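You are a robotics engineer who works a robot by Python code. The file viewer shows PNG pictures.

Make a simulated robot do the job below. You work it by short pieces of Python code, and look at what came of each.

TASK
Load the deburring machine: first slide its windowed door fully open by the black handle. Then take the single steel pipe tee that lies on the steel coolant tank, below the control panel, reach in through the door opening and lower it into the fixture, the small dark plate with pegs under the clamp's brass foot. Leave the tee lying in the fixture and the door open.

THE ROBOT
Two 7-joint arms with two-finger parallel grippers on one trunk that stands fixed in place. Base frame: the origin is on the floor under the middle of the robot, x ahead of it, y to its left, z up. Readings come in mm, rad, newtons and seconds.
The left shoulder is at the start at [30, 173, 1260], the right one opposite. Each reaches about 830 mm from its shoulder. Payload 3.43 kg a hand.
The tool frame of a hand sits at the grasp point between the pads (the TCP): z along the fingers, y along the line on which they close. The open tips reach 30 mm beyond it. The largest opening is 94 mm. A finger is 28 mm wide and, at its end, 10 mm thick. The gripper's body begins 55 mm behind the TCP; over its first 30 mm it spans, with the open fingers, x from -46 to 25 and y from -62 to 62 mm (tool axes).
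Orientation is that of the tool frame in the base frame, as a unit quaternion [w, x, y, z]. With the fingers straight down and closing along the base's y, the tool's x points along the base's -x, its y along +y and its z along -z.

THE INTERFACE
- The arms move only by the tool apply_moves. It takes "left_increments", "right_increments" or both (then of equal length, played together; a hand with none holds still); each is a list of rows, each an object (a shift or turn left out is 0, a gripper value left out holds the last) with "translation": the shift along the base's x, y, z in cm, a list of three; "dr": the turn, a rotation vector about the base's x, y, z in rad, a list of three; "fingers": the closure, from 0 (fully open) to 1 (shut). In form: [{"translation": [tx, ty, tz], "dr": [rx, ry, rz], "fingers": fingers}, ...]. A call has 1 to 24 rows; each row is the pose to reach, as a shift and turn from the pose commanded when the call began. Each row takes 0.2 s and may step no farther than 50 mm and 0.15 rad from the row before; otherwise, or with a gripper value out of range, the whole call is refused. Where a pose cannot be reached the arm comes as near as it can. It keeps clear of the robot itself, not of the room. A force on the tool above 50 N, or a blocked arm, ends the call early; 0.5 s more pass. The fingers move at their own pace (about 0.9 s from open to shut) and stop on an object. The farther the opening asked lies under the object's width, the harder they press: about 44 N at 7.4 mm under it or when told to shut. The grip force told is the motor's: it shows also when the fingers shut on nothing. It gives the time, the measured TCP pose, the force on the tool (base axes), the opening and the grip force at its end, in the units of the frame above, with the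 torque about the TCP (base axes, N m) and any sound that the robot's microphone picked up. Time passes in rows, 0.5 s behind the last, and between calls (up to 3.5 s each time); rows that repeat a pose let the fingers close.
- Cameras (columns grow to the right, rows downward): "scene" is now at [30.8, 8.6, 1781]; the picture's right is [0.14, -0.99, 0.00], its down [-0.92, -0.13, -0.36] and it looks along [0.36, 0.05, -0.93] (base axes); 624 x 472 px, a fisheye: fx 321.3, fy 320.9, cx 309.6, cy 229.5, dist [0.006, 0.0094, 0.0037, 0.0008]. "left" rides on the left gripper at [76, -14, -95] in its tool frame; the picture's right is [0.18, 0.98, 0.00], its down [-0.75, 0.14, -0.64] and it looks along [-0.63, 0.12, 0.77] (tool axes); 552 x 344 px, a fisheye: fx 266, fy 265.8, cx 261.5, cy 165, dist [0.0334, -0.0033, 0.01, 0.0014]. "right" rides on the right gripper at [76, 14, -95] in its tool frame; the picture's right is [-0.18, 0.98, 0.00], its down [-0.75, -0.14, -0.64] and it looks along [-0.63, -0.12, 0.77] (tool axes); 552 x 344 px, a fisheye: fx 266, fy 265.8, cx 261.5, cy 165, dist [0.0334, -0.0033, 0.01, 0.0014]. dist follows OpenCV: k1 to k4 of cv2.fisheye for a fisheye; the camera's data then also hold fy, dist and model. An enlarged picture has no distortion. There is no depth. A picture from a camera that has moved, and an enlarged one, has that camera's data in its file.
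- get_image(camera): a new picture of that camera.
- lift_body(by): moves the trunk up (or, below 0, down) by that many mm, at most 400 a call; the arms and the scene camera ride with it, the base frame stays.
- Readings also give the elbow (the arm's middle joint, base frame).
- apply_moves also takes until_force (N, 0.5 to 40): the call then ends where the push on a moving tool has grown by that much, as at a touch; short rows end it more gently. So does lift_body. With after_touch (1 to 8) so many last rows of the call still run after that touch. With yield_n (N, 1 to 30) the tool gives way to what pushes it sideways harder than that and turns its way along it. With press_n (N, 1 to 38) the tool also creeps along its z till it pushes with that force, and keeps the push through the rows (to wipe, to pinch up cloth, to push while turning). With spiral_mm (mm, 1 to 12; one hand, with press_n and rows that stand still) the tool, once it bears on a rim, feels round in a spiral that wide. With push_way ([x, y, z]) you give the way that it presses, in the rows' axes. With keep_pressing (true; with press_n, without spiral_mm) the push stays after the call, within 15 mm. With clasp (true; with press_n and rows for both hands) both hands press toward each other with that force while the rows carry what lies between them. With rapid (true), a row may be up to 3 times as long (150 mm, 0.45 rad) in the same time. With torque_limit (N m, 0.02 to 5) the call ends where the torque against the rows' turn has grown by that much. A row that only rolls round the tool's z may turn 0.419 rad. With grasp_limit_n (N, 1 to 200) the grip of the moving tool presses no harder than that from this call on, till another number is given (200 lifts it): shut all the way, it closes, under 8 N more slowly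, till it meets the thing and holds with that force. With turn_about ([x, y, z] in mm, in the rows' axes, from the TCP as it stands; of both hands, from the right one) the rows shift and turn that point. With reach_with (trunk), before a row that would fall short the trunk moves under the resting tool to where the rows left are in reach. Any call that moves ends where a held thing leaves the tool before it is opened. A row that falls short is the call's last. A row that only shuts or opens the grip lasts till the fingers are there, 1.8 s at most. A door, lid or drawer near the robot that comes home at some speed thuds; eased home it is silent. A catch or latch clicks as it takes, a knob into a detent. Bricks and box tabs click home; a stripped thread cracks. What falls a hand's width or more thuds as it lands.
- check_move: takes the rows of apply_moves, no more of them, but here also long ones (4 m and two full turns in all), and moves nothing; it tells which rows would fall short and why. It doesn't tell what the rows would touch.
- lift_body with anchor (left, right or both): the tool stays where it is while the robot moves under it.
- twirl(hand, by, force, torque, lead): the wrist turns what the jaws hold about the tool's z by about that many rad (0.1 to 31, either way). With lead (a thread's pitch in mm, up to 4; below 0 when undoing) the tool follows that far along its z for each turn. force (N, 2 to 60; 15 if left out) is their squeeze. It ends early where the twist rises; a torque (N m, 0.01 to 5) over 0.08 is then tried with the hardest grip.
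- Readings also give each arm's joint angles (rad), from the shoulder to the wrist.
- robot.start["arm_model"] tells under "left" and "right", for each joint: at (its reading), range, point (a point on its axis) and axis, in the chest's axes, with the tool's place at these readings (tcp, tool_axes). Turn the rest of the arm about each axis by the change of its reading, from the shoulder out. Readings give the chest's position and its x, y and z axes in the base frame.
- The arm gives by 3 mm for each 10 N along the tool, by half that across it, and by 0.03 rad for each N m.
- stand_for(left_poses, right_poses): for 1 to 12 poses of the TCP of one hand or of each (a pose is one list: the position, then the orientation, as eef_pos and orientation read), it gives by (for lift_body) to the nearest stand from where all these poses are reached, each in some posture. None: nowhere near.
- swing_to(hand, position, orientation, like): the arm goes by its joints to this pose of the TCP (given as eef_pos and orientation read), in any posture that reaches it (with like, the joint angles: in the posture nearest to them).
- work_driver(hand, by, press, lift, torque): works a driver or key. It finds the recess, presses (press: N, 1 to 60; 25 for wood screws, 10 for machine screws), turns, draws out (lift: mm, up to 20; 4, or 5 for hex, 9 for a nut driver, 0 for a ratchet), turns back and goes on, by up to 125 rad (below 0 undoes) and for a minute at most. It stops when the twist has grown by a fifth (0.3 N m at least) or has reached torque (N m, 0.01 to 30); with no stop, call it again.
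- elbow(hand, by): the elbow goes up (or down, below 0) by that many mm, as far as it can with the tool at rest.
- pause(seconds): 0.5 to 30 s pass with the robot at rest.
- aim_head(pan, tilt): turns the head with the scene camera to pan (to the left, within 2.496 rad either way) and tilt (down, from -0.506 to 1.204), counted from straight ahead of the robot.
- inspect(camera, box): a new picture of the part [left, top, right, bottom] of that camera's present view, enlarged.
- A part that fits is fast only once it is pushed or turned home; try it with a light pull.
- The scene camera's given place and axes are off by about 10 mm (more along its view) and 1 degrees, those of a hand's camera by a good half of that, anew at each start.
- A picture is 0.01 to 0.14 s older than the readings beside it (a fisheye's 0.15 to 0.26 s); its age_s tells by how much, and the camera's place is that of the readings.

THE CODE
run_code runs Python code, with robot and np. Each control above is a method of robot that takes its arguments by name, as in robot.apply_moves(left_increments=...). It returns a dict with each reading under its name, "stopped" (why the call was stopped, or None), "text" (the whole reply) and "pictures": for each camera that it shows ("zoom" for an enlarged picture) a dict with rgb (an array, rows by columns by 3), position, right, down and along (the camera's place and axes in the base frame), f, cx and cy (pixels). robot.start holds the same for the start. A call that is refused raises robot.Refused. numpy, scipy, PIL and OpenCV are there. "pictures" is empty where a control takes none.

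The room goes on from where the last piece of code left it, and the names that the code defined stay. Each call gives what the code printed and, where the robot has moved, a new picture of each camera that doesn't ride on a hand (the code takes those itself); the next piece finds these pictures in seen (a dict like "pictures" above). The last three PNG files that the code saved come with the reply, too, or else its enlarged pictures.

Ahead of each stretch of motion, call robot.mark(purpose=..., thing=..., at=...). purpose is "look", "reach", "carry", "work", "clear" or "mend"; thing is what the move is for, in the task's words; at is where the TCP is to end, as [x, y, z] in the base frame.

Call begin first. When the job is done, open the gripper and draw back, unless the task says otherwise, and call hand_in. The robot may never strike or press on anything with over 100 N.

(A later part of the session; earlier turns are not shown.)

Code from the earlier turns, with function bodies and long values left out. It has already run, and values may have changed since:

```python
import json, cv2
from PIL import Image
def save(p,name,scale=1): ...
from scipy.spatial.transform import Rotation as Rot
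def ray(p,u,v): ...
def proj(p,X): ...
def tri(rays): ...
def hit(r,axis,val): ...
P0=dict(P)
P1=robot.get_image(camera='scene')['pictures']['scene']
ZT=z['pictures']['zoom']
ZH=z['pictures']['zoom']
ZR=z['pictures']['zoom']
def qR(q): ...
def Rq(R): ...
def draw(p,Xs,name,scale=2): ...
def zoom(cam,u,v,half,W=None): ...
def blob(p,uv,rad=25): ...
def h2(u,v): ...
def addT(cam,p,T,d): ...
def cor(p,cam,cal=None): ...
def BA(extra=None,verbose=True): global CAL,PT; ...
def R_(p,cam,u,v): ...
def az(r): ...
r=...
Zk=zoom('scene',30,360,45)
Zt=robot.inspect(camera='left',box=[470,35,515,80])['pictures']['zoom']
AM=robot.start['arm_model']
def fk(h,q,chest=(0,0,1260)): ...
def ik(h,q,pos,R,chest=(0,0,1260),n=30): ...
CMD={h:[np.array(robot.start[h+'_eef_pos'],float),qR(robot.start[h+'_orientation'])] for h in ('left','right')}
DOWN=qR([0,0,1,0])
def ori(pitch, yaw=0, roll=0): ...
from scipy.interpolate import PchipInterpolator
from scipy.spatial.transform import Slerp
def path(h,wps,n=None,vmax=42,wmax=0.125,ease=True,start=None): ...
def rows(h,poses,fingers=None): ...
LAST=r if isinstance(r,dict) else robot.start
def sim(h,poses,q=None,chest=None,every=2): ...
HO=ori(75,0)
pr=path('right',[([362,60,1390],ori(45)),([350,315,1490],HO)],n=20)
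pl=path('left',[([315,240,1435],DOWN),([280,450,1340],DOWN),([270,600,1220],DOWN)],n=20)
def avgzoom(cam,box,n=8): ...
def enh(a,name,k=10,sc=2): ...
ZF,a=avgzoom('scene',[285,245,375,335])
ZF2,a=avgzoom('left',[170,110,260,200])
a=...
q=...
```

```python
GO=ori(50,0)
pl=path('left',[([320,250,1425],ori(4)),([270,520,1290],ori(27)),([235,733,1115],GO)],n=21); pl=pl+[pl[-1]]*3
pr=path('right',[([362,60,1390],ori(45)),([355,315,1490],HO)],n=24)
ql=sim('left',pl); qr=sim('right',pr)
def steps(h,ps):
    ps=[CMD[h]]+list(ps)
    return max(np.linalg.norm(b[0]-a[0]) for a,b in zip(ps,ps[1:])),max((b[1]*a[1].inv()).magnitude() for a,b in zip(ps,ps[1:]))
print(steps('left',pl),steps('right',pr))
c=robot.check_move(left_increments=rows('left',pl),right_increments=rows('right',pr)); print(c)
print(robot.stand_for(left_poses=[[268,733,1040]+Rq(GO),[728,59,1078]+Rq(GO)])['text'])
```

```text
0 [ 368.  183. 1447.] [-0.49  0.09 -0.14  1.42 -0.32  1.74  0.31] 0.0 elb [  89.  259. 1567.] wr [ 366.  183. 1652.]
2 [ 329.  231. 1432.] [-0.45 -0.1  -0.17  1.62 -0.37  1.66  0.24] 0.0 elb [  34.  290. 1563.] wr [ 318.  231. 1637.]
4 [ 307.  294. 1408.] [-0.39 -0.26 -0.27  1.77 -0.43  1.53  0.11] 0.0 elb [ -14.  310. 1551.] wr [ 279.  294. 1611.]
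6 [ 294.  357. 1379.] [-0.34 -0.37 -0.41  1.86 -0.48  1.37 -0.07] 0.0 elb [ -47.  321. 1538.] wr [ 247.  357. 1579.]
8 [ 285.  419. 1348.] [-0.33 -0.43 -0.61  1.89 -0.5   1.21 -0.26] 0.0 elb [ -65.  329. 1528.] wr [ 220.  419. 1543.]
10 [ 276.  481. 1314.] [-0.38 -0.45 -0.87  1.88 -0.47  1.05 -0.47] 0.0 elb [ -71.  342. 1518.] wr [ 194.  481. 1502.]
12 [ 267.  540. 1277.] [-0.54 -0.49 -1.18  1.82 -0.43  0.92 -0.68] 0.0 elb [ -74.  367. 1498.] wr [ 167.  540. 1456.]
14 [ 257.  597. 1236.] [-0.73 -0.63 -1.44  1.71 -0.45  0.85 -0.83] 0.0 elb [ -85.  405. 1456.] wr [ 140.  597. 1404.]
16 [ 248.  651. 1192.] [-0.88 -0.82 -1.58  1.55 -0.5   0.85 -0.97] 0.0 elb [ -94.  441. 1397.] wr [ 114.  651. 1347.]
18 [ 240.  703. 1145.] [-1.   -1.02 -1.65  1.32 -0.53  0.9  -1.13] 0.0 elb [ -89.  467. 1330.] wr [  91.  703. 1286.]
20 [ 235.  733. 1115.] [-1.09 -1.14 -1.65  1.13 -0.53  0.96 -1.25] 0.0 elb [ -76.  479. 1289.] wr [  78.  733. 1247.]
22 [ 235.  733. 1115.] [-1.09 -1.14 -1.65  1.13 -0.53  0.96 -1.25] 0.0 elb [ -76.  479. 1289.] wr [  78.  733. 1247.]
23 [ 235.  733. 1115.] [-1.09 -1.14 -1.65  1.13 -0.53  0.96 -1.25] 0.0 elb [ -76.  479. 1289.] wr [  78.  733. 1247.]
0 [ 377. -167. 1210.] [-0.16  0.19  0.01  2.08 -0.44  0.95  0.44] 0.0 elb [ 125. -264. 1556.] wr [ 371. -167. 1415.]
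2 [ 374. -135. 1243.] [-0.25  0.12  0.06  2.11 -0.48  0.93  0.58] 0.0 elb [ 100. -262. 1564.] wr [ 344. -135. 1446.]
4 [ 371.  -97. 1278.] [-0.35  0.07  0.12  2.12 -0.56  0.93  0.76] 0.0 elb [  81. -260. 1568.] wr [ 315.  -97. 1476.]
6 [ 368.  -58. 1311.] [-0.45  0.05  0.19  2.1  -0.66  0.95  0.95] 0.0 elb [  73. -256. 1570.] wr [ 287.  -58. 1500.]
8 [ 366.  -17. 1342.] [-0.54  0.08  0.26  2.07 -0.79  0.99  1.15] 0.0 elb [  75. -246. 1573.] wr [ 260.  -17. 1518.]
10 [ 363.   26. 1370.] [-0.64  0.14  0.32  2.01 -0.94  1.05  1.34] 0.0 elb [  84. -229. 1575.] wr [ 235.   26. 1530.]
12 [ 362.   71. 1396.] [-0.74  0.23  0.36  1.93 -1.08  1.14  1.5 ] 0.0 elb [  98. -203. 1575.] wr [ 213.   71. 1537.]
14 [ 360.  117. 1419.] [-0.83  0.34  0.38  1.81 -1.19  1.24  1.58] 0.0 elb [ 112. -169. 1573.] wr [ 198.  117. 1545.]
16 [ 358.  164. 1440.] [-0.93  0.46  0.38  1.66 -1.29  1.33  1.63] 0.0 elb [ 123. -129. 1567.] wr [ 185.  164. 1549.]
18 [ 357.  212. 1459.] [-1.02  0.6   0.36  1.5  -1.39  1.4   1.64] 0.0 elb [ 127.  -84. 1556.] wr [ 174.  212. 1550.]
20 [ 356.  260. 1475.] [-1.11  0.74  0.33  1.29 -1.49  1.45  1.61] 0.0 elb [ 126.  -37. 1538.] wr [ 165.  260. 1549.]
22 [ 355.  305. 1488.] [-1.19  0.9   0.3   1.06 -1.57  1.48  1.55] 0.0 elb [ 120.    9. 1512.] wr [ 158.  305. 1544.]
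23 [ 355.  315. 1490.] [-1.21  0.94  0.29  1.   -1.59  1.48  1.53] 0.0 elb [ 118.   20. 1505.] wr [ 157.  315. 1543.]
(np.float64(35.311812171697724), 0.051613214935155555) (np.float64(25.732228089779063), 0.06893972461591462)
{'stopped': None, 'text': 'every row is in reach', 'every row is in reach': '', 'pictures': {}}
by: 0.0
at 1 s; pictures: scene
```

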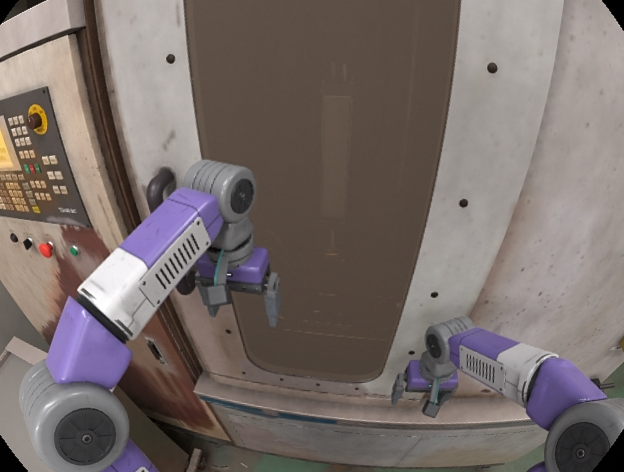

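```python
def go(left=None,right=None,lf=None,rf=None,**kw):
    global LAST
    a={}
    if left: a['left_increments']=rows('left',left,lf)
    if right: a['right_increments']=rows('right',right,rf)
    r=robot.apply_moves(**a,**kw); LAST=r
    for h,ps in (('left',left),('right',right)):
        if ps:
            m=[np.array(r[h+'_eef_pos'],float),qR(r[h+'_orientation'])]
            CMD[h]=m if (r['stopped'] or 'yield_n' in kw or np.linalg.norm(m[0]-ps[-1][0])>8) else [np.array(ps[-1][0],float),ps[-1][1]]
    print('stopped:',r['stopped']); print(r['text'])
    return r
robot.mark(purpose='reach',thing='black handle of the windowed door',at=[355,315,1490])
r=go(pl,pr,0.2,0.2)
PR2=robot.get_image(camera='right')['pictures']['right']; save(PR2,'right.png',2)
PL2=robot.get_image(camera='left')['pictures']['left']; save(PL2,'left.png',2)
```

```text
stopped: None
time_s: 6.6
left_eef_pos: [235.9, 733.3, 1115.2]
left_orientation: [0.421, 0.001, 0.907, -0.001]
left_force: [1.1, -0.5, 0.4]
left_moment: [0.0, -0.03, 0.0]
left_gripper_width: 75.0
left_gripper_force: 0.1
left_joint angles: [-1.087, -1.161, -1.618, 1.131, -0.581, 0.977, -1.225]
left_elbow: [-76.2, 481.0, 1283.0]
right_eef_pos: [353.8, 317.6, 1490.9]
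right_orientation: [0.607, 0.002, 0.795, -0.001]
right_force: [0.7, 0.0, 0.4]
right_moment: [-0.01, -0.03, -0.01]
right_gripper_width: 74.9
right_gripper_force: 0.0
right_joint angles: [-1.23, 0.946, 0.26, 0.97, -1.56, 1.478, 1.52]
right_elbow: [115.6, 24.8, 1505.6]
left joints allow a turn about the tool's z of: [1.92, -4.712]
right joints allow a turn about the tool's z of: [1.396, -4.538]
trunk travel left (down, up): [-377.0, 33.0]
chest position: [0.9, -0.1, 1260.9]
chest axes: [[1.0, 0.0, 0.0], [0.0, 1.0, -0.0001], [0.0, 0.0001, 1.0]]
head pan, tilt: [0.148, 0.6]
at 7 s; pictures: scene, right.png, left.png
```

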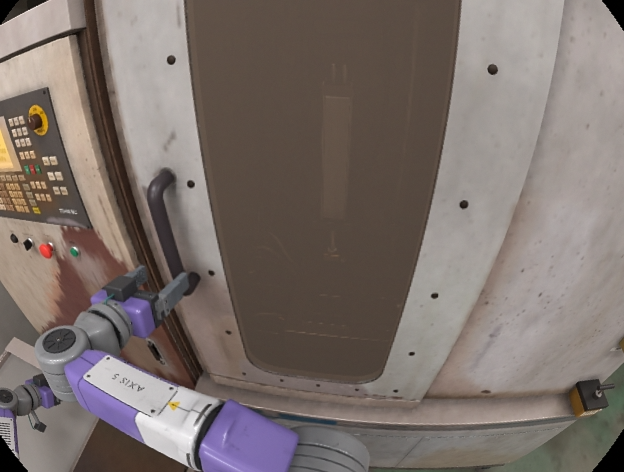

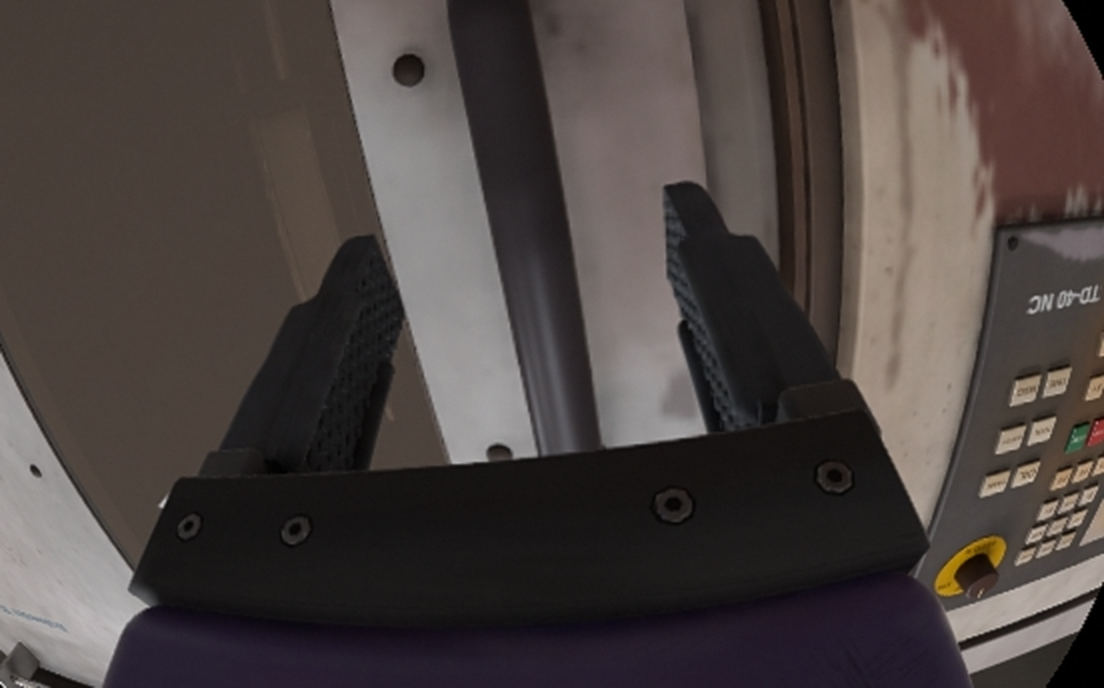

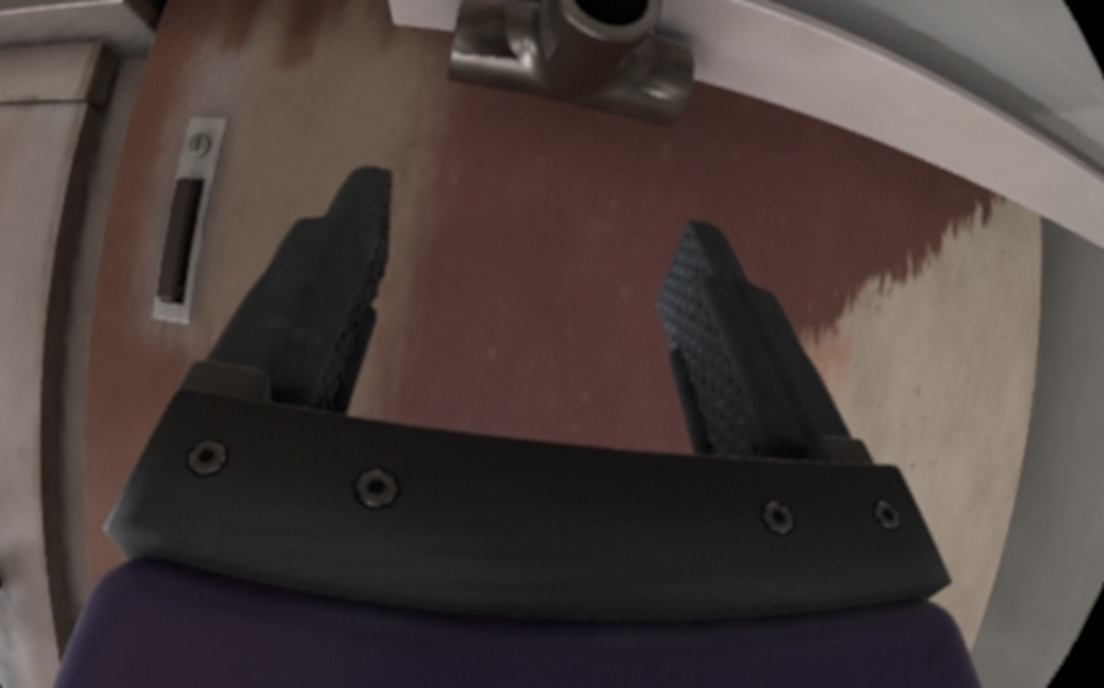

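```python
P2=seen['scene']
for uv in [(451,60),(535,60),(500,260),(573,260),(537,440),(600,440)]:
    r=R_(PR2,'right',*h2(*uv)); print(r[0],az(r),hit(r,0,426))
print(tri([R_(PR2,'right',*h2(408,70)),R_(P2,'scene',*blob(P2,(211,273),5))]))
print(tri([R_(PR2,'right',*h2(499,455)),R_(P2,'scene',*blob(P2,(191,184),7))]))
Zs=zoom('scene',585,395,40); save(Zs,'z1.png')
Zh=zoom('scene',165,240,85); save(Zh,'z2.png')
```

```text
[ 247.373  332.723 1443.752] -0.18086170315848143 [ 426.     300.059 1424.344]
[ 247.373  332.723 1443.752] -0.03307878093860363 [ 426.     326.812 1429.803]
[ 247.373  332.723 1443.752] -0.16600877093127125 [ 426.     302.794 1495.026]
[ 247.373  332.723 1443.752] -0.025678915658025755 [ 426.     328.135 1499.029]
[ 247.373  332.723 1443.752] -0.16639402310505008 [ 426.     302.723 1573.367]
[ 247.373  332.723 1443.752] -0.023163828569219495 [ 426.     328.585 1577.082]
(array([ 470.229,  273.023, 1419.007]), [0.6102067814547242, 0.6102067814548191])
(array([ 470.934,  272.577, 1612.48 ]), [1.1097737471997096, 1.1097737471996176])
at 7 s; pictures: z1.png, z2.png
```

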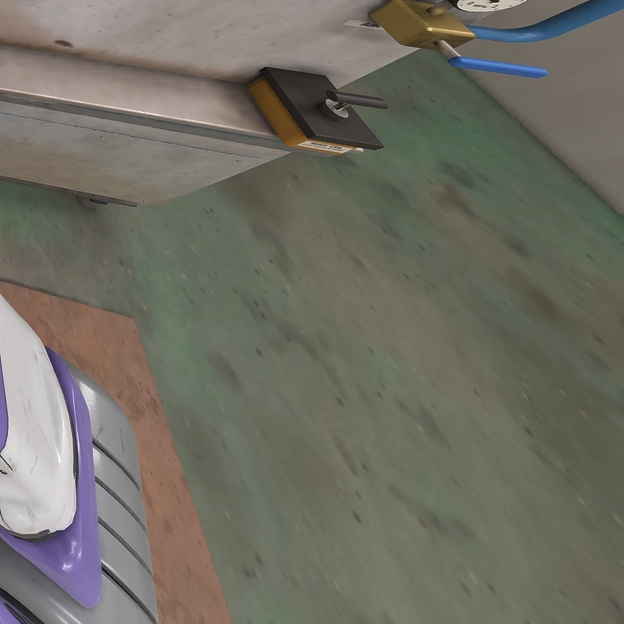

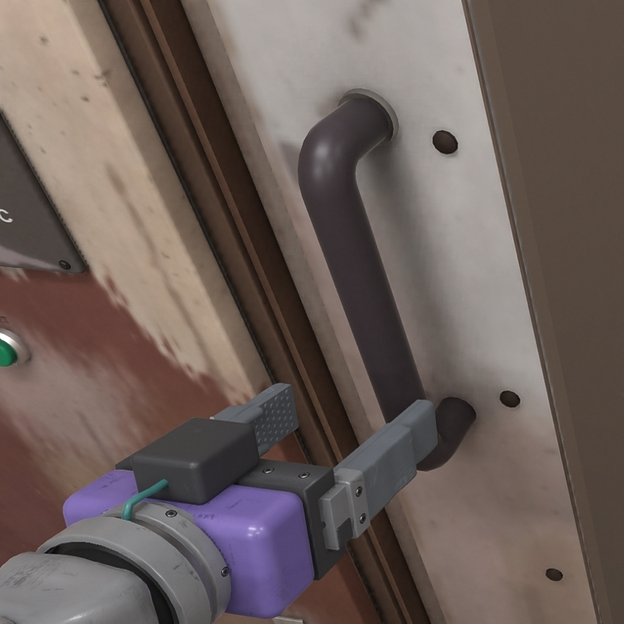

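```python
robot.mark(purpose='reach',thing='black handle of the windowed door',at=[424,315,1490])
ps=path('right',[([425,313.5,1490],HO)],n=4); ps=ps+[ps[-1]]
r=go(right=ps,rf=[0.2]*4+[1.0])
```

```text
stopped: None
time_s: 8.7
left_eef_pos: [236.0, 733.0, 1115.4]
left_orientation: [0.421, 0.001, 0.907, -0.001]
left_force: [0.4, -0.3, 0.6]
left_moment: [-0.01, 0.0, 0.02]
left_gripper_width: 75.0
left_gripper_force: 0.1
left_joint angles: [-1.087, -1.161, -1.618, 1.129, -0.581, 0.977, -1.225]
left_elbow: [-76.2, 481.0, 1283.0]
right_eef_pos: [424.3, 312.8, 1491.1]
right_orientation: [0.607, 0.002, 0.795, -0.001]
right_force: [1.1, -1.2, 0.9]
right_moment: [-0.02, 0.0, -0.04]
right_gripper_width: 31.2
right_gripper_force: 44.3
right_joint angles: [-1.143, 1.025, 0.232, 0.806, -1.566, 1.363, 1.412]
right_elbow: [141.5, 31.8, 1484.1]
right joints allow a turn about the tool's z of: [1.571, -4.363]
trunk travel left (down, up): [-377.0, 33.0]
chest position: [0.9, -0.4, 1260.9]
chest axes: [[1.0, 0.0, 0.0], [0.0, 1.0, 0.0002], [0.0, -0.0002, 1.0]]
head pan, tilt: [0.148, 0.6]
at 9 s; pictures: scene
```

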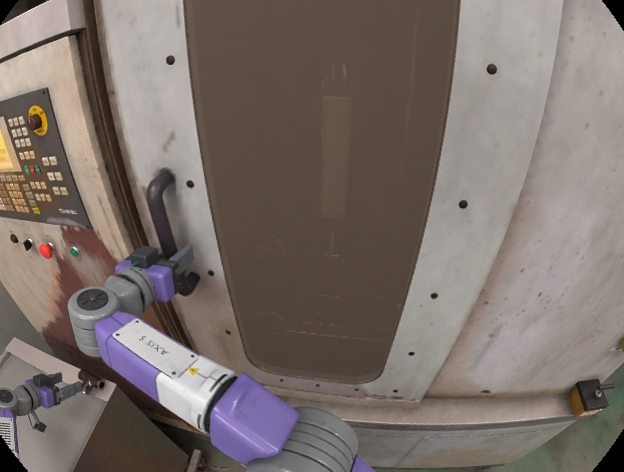

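```python
g=robot.get_image(camera='right'); print(g['text']); PR3=g['pictures']['right']; save(PR3,'right.png',2)
Za=robot.inspect(camera='right',box=[0,230,110,344])['pictures']['zoom']; save(Za,'z1.png',2)
Zb=robot.inspect(camera='scene',box=[440,0,624,150])['pictures']['zoom']; save(Zb,'z2.png',2)
print('oil box',tri([R_(Zs,'scene',247,83),R_(ZR,'right',122,308)]))
print(hit(R_(Zs,'scene',372,15),0,490))
```

```text
taken
oil box (array([ 499.299, -823.365,  922.856]), [0.24902603143426183, 0.24902603143421892])
[ 490.    -817.806 1217.664]
at 9 s; pictures: right.png, z1.png, z2.png
```

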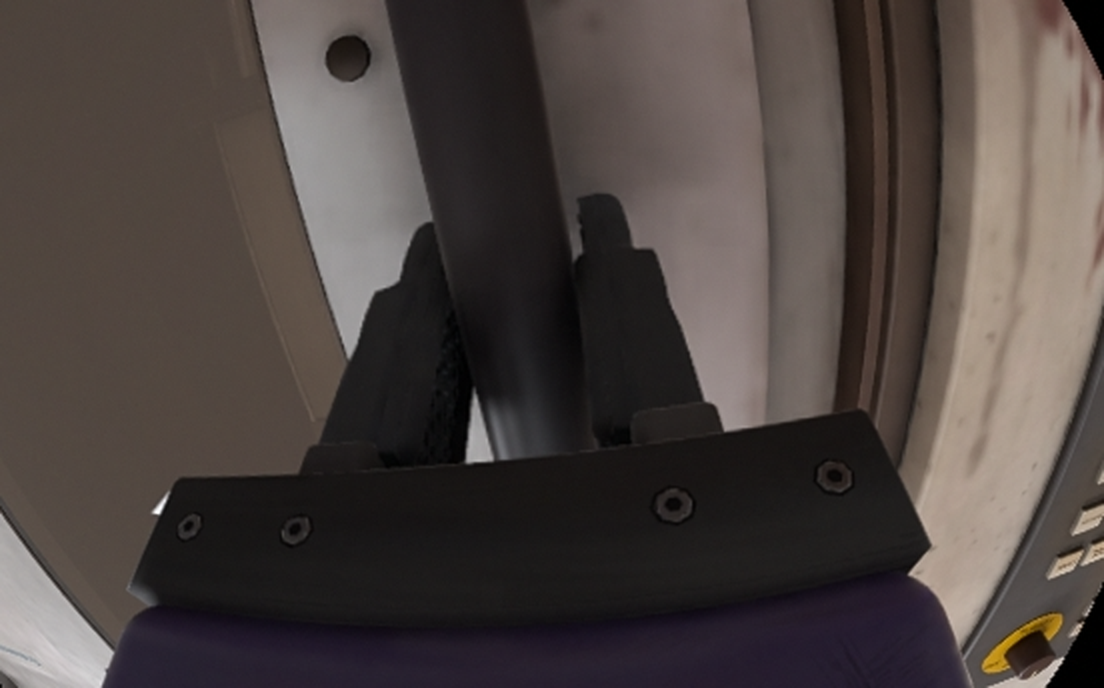

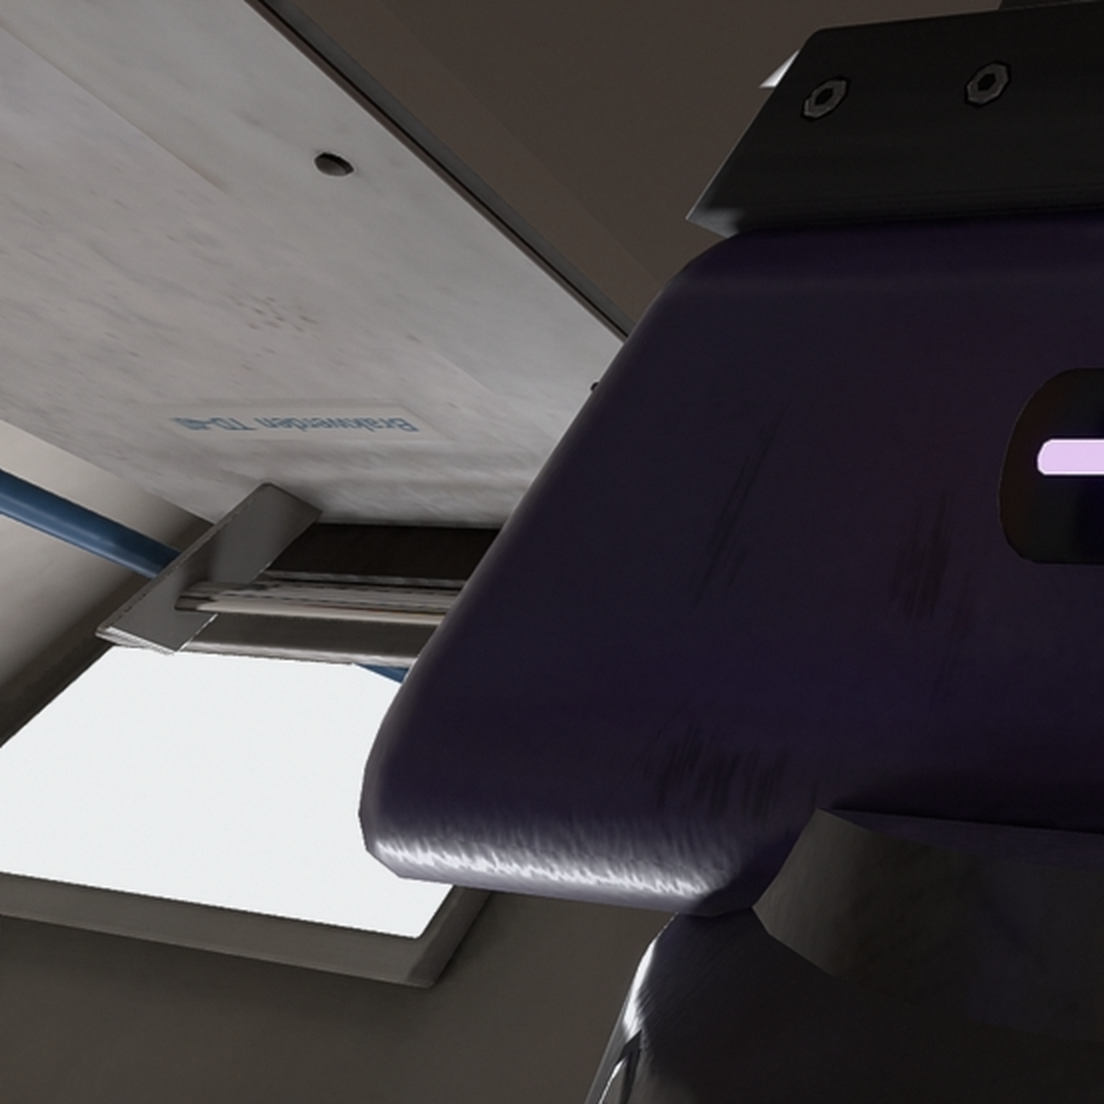

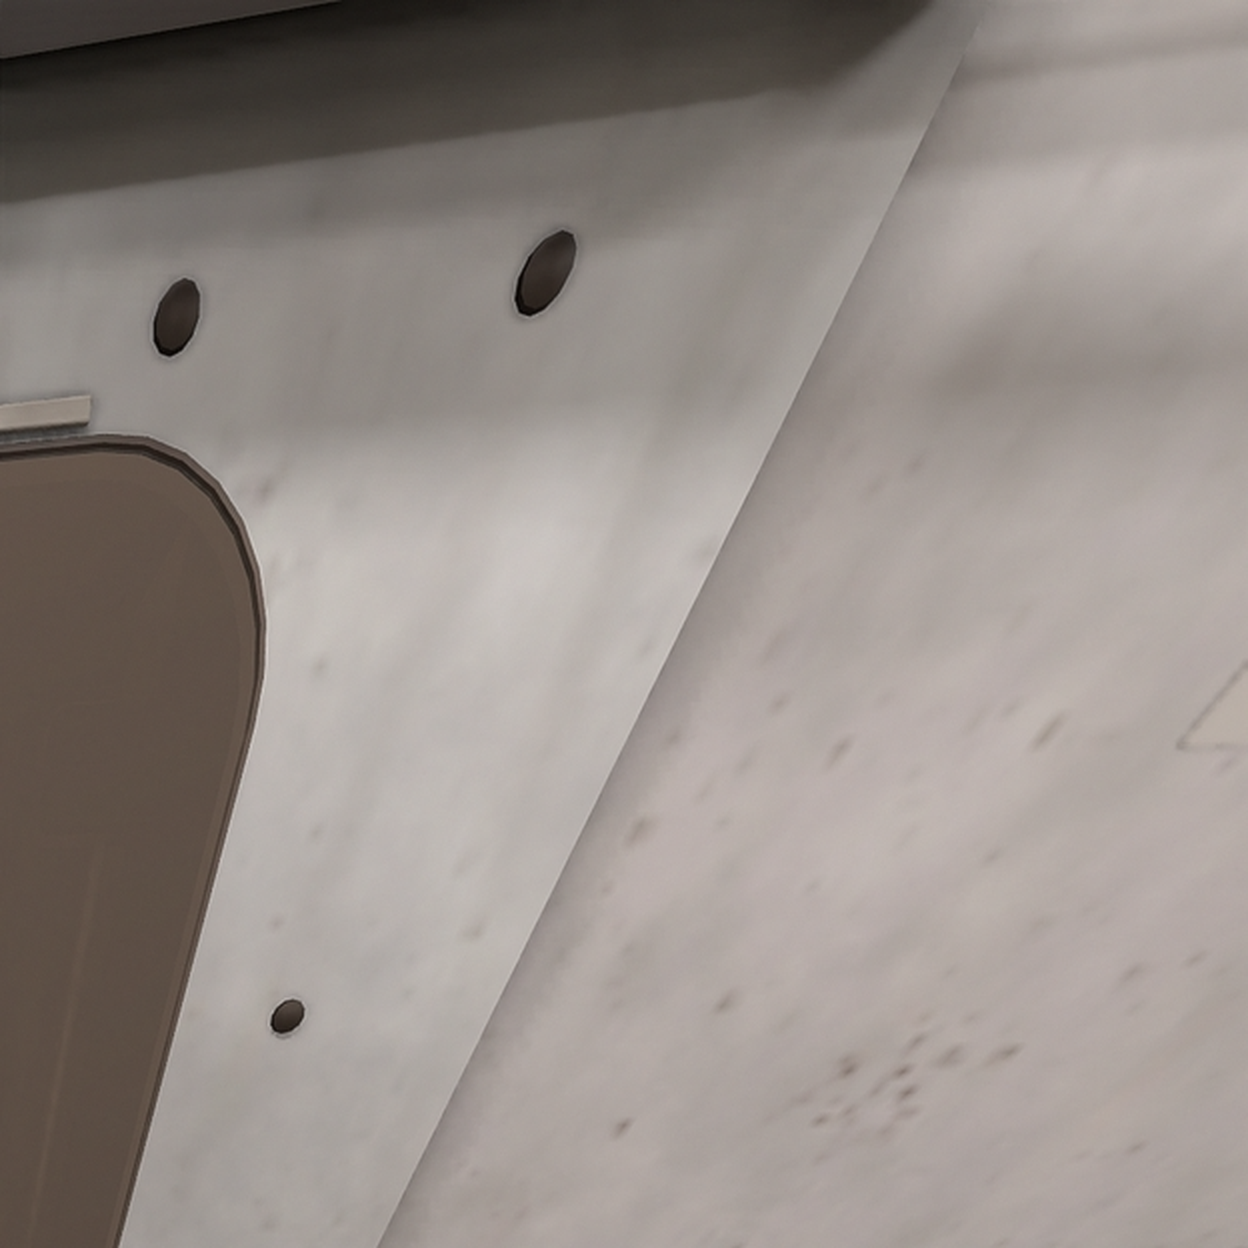

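```python
print('rail end',hit(R_(Za,'right',*h2(268,484)),0,500))
robot.mark(purpose='work',thing='slide the windowed door open by the black handle',at=[424,-105,1490])
w=np.ones(24); w[:4]=[.2,.45,.7,.9]; w[-4:]=[.9,.7,.45,.25]
ys=313.5-420*np.cumsum(w)/w.sum()
ps=[(np.array([425,y,1490.]),HO) for y in ys]
print(robot.check_move(right_increments=rows('right',ps))['text'])
r=go(right=ps)
```

```text
rail end [ 500.    -731.279 2035.175]
every row is in reach
stopped: None
time_s: 14.0
left_eef_pos: [234.1, 737.3, 1111.7]
left_orientation: [0.425, 0.0, 0.905, -0.002]
left_force: [0.5, 0.0, -0.3]
left_moment: [-0.01, 0.03, -0.01]
left_gripper_width: 75.0
left_gripper_force: 0.0
left_joint angles: [-1.084, -1.166, -1.613, 1.131, -0.578, 0.977, -1.23]
left_elbow: [-74.8, 479.8, 1281.0]
right_eef_pos: [424.3, -88.4, 1491.8]
right_orientation: [0.608, -0.011, 0.794, 0.008]
right_force: [2.0, 22.7, 0.2]
right_moment: [0.04, 0.04, 0.17]
right_gripper_width: 31.2
right_gripper_force: 44.4
right_joint angles: [-0.649, -0.206, 0.049, 2.169, -1.614, 0.728, 1.52]
right_elbow: [5.6, -300.5, 1555.8]
right joints allow a turn about the tool's z of: [1.396, -4.363]
trunk travel left (down, up): [-377.0, 33.0]
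chest position: [0.4, 4.7, 1259.8]
chest axes: [[1.0, 0.0, -0.0004], [0.0, 1.0, -0.0038], [0.0004, 0.0038, 1.0]]
head pan, tilt: [0.148, 0.6]
at 14 s; pictures: scene
```

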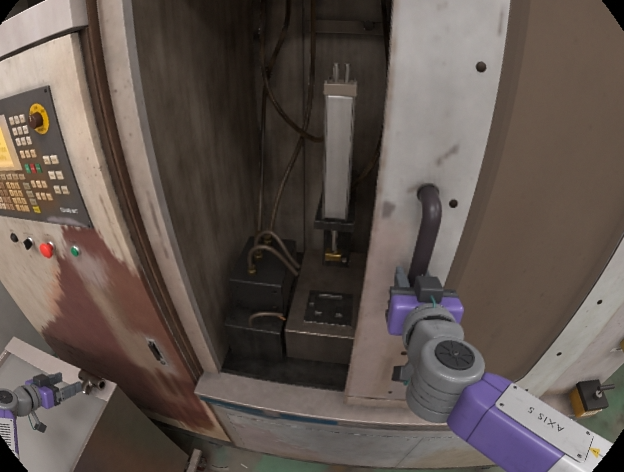

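```python
CMD['right']=[np.array([425,-106.5,1490.]),HO]
robot.mark(purpose='work',thing='slide the windowed door fully open by the black handle',at=[424,-200,1490])
ps=[(np.array([425,-106.5-8*(i+1),1490.]),HO) for i in range(24)]
r=go(right=ps,until_force=15)
```

```text
stopped: stopped in row 11 (right hand): the force on the tool changed by as much as was asked; the commanded pose now lies on the row's line, as far along as the tool got
time_s: 18.0
left_eef_pos: [234.4, 735.1, 1111.8]
left_orientation: [0.424, 0.001, 0.906, -0.002]
left_force: [-0.5, -0.1, -0.5]
left_moment: [0.0, -0.01, -0.02]
left_gripper_width: 75.0
left_gripper_force: 0.0
left_joint angles: [-1.084, -1.166, -1.614, 1.131, -0.578, 0.977, -1.23]
left_elbow: [-79.2, 478.7, 1284.4]
right_eef_pos: [425.0, -155.8, 1490.7]
right_orientation: [0.608, -0.015, 0.794, 0.012]
right_force: [1.2, 12.3, 0.9]
right_moment: [-0.19, 0.23, -0.29]
right_gripper_width: 31.2
right_gripper_force: 43.8
right_joint angles: [-0.581, -0.34, -0.077, 2.197, -1.56, 0.552, 1.333]
right_elbow: [-28.2, -321.9, 1544.4]
right joints allow a turn about the tool's z of: [1.571, -4.363]
trunk travel left (down, up): [-377.0, 33.0]
chest position: [-0.5, 3.4, 1259.5]
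chest axes: [[1.0, 0.0, -0.0002], [0.0, 1.0, -0.0027], [0.0002, 0.0027, 1.0]]
head pan, tilt: [0.15, 0.6]
stopped in row 11 (right hand): the force on the tool changed by as much as was asked; the commanded pose now lies on the row's line, as far along as the tool got
at 18 s; pictures: scene
```

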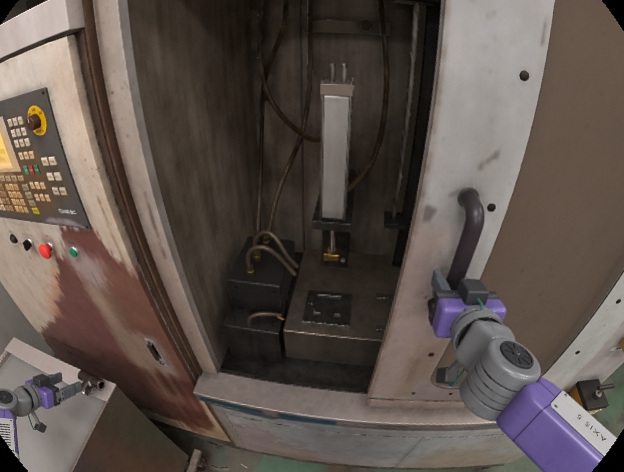

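```python
P3=seen['scene']
g=robot.get_image(camera='right'); PR4=g['pictures']['right']; save(PR4,'right.png',2)
Za2=robot.inspect(camera='right',box=[0,200,200,344])['pictures']['zoom']; save(Za2,'z1.png',2)
Zb2=robot.inspect(camera='scene',box=[500,0,624,330])['pictures']['zoom']; save(Zb2,'z2.png',2)
for uv in [(524,76),(491,207)]:
    print(hit(R_(P3,'scene',*blob(P3,uv,9)),0,470.3))
```

```text
[ 470.3   -195.668 1810.629]
[ 470.3   -195.997 1611.03 ]
at 18 s; pictures: right.png, z1.png, z2.png
```

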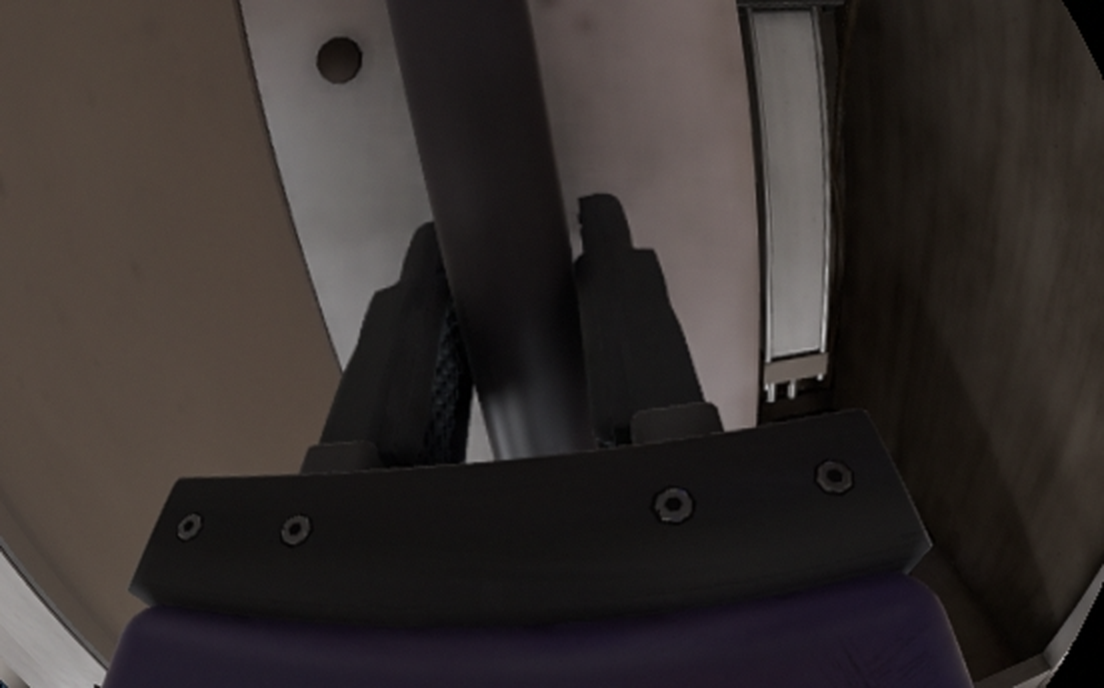

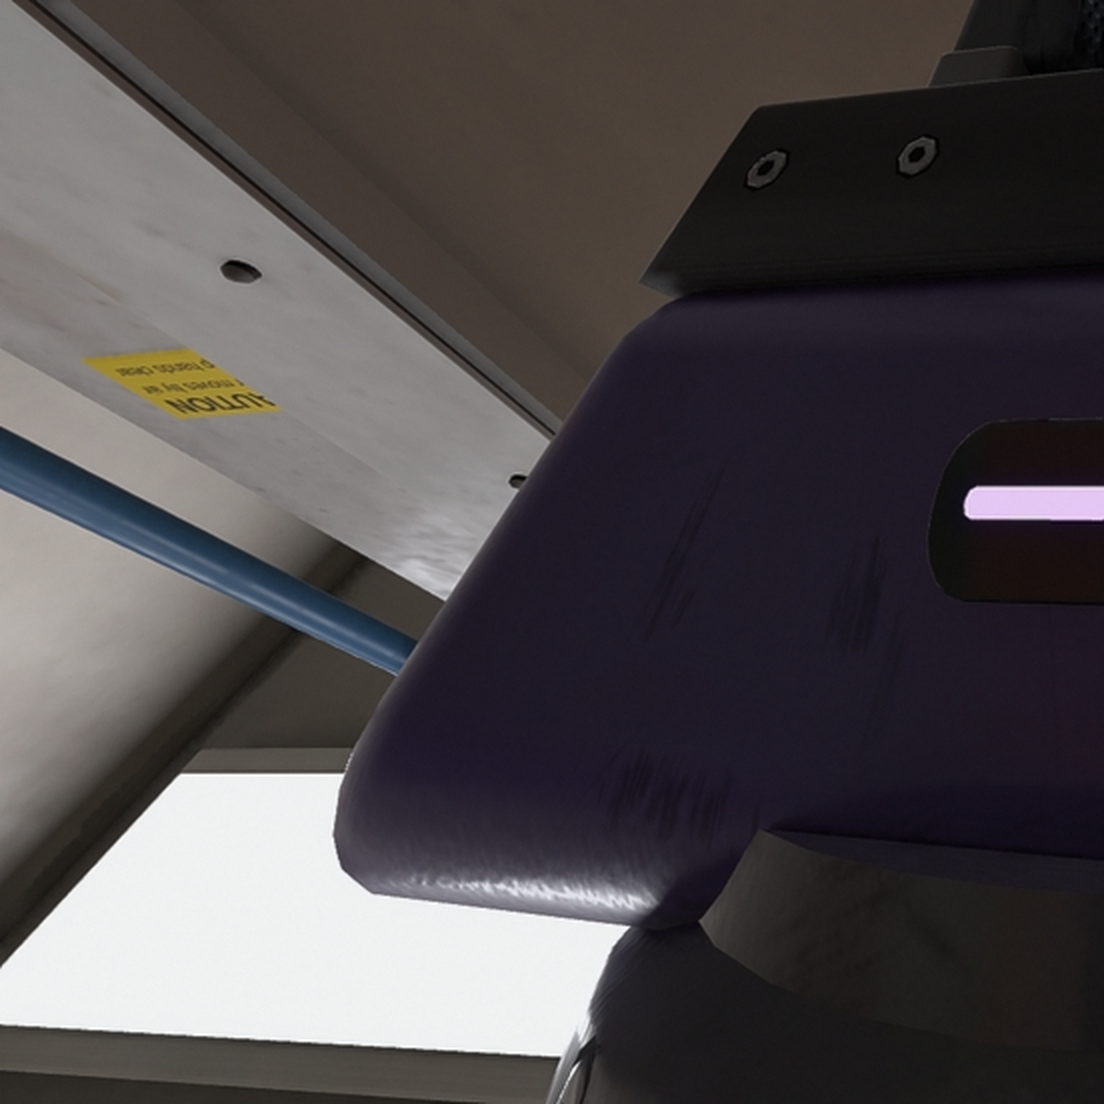

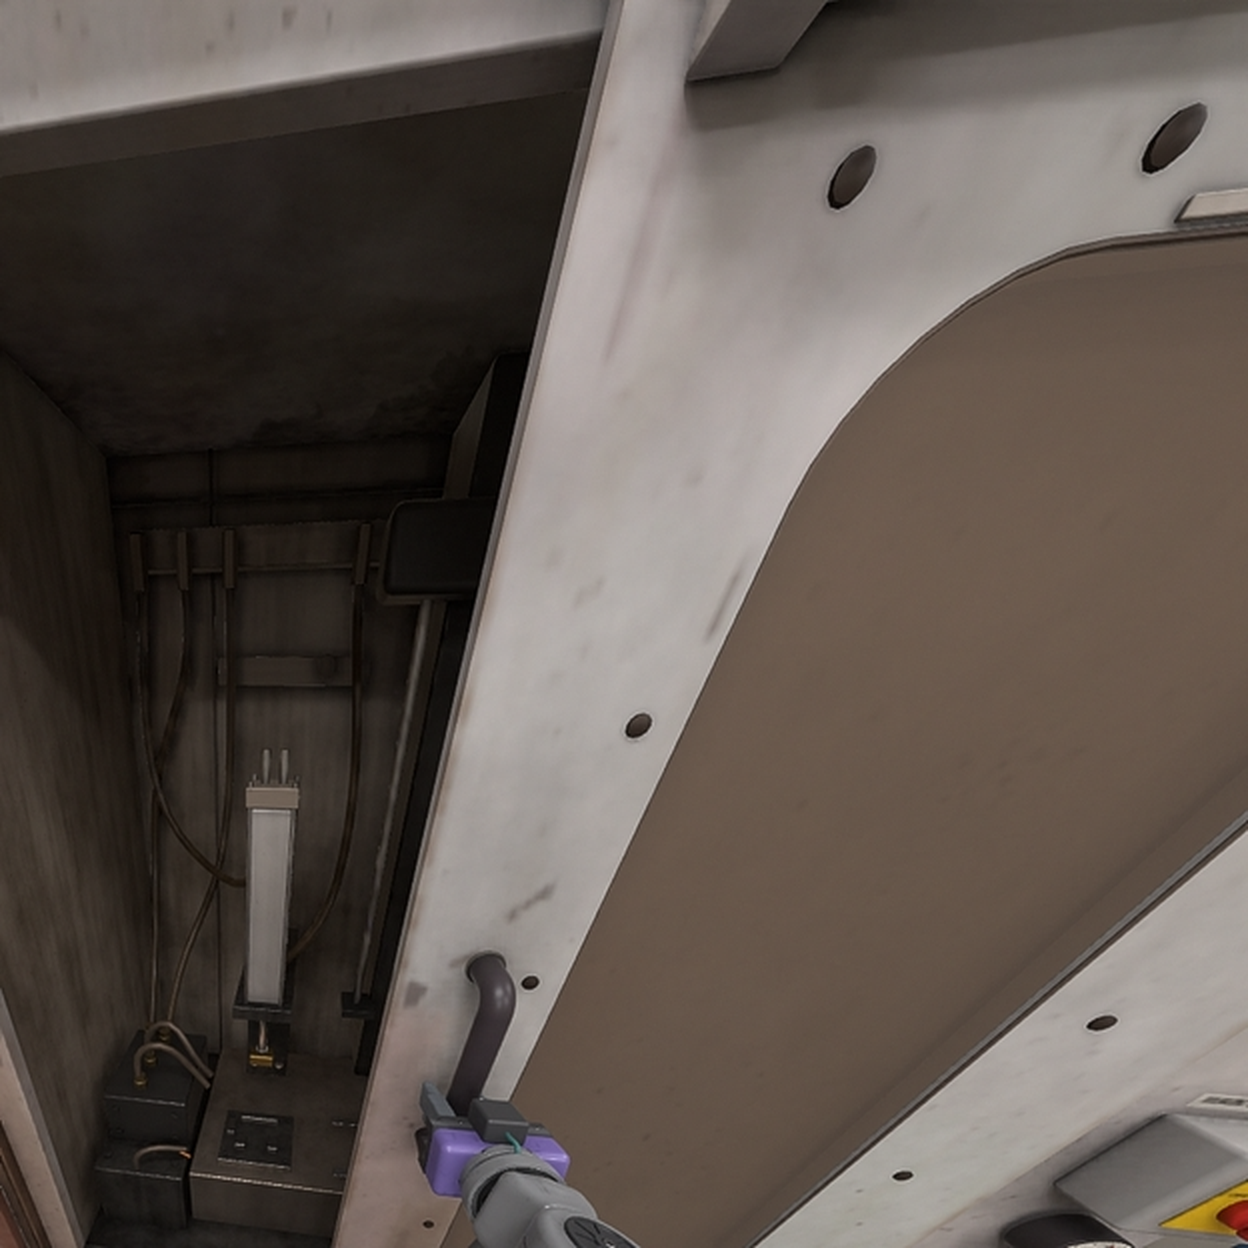

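```python
robot.mark(purpose='work',thing='press the windowed door home against its open stop',at=[425,-158,1490])
r=robot.apply_moves(right_increments=[{'translation':[0,-0.5*(i+1),0]} for i in range(12)],until_force=28); LAST=r
print(r['text'])
P3=robot.get_image(camera='scene')['pictures']['scene']
for uv in [(524,76),(491,207)]:
    print(hit(R_(P3,'scene',*blob(P3,uv,12)),0,470.3))
```

```text
time_s: 19.6
left_eef_pos: [234.7, 735.4, 1111.7]
left_orientation: [0.425, 0.001, 0.905, -0.002]
left_force: [0.2, 0.5, -0.4]
left_moment: [-0.01, -0.03, -0.03]
left_gripper_width: 75.0
left_gripper_force: 0.0
left_joint angles: [-1.084, -1.166, -1.614, 1.133, -0.578, 0.976, -1.229]
left_elbow: [-79.2, 478.7, 1284.4]
right_eef_pos: [425.1, -155.8, 1490.7]
right_orientation: [0.607, -0.021, 0.794, 0.016]
right_force: [5.1, 8.0, 1.3]
right_moment: [-0.11, -0.18, -0.11]
right_gripper_width: 31.2
right_gripper_force: 43.5
right_joint angles: [-0.574, -0.346, -0.08, 2.199, -1.55, 0.527, 1.314]
right_elbow: [-31.4, -323.5, 1540.7]
right joints allow a turn about the tool's z of: [1.571, -4.363]
trunk travel left (down, up): [-377.0, 33.0]
chest position: [0.2, 4.1, 1259.4]
chest axes: [[1.0, -0.0001, -0.0002], [0.0001, 1.0, -0.0031], [0.0002, 0.0031, 1.0]]
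head pan, tilt: [0.15, 0.6]
stopped in row 6 (right hand): the force on the tool changed by as much as was asked; the commanded pose now lies on the row's line, as far along as the tool got
[ 470.3   -195.883 1810.154]
[ 470.3   -196.186 1610.999]
at 20 s; pictures: scene
```

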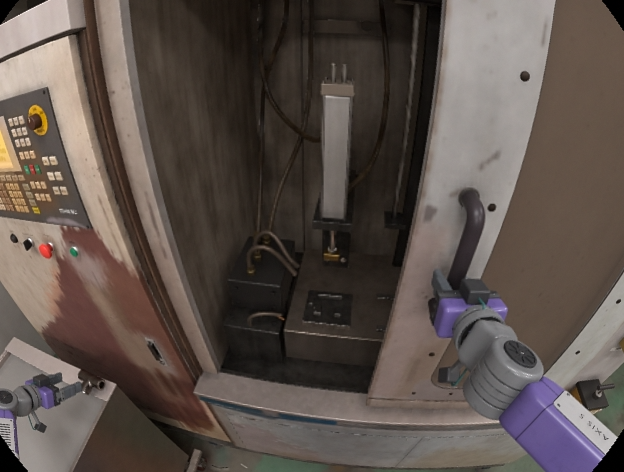

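```python
CMD['right']=[np.array([425,-156,1490.]),HO]
robot.mark(purpose='clear',thing='black handle of the windowed door',at=[335,-185,1490])
ps=[tuple(CMD['right'])]+path('right',[([375,-158,1490],HO),([335,-185,1490],HO)],n=5)
r=go(right=ps,rf=0.0)
P4=robot.get_image(camera='scene')['pictures']['scene']
for uv in [(524,76),(491,207)]:
    print(hit(R_(P4,'scene',*blob(P4,uv,12)),0,470.3))
ZF3,a=avgzoom('scene',[292,272,364,344],4)
def gam(a,name,g=0.6,k=1.5,sc=2):
    im=Image.fromarray((255*np.clip(a*k/255,0,1)**g).astype(np.uint8)); im.resize((im.width*sc,im.height*sc),Image.LANCZOS).save(name)
gam(a,'z1.png'); aF3=a
ZT2,a=avgzoom('scene',[68,366,108,402],4); gam(a,'z2.png',0.8,1.1); aT2=a
ZT3,a=avgzoom('left',[205,0,365,75],4); gam(a,'z3.png',0.8,1.3); aT3=a
```

```text
stopped: None
time_s: 22.7
left_eef_pos: [234.9, 732.3, 1115.0]
left_orientation: [0.424, 0.001, 0.905, 0.0]
left_force: [0.2, 0.0, 0.0]
left_moment: [0.01, 0.01, -0.04]
left_gripper_width: 75.0
left_gripper_force: 0.0
left_joint angles: [-1.084, -1.166, -1.613, 1.133, -0.578, 0.976, -1.229]
left_elbow: [-79.2, 478.7, 1284.4]
right_eef_pos: [334.0, -195.6, 1489.9]
right_orientation: [0.607, -0.015, 0.794, 0.012]
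right_force: [0.0, -0.4, -0.4]
right_moment: [-0.02, 0.0, 0.05]
right_gripper_width: 93.8
right_gripper_force: 0.1
right_joint angles: [-0.621, -0.67, -0.019, 2.354, -1.306, 0.672, 1.059]
right_elbow: [-112.3, -363.2, 1481.8]
right joints allow a turn about the tool's z of: [4.189, -4.014]
trunk travel left (down, up): [-377.0, 33.0]
chest position: [0.4, -0.3, 1259.0]
chest axes: [[1.0, 0.0, 0.0], [0.0, 1.0, 0.0], [0.0, 0.0, 1.0]]
head pan, tilt: [0.148, 0.6]
[ 470.3   -200.242 1809.882]
[ 470.3   -199.967 1610.934]
at 23 s; pictures: scene, z1.png, z2.png, z3.png
```

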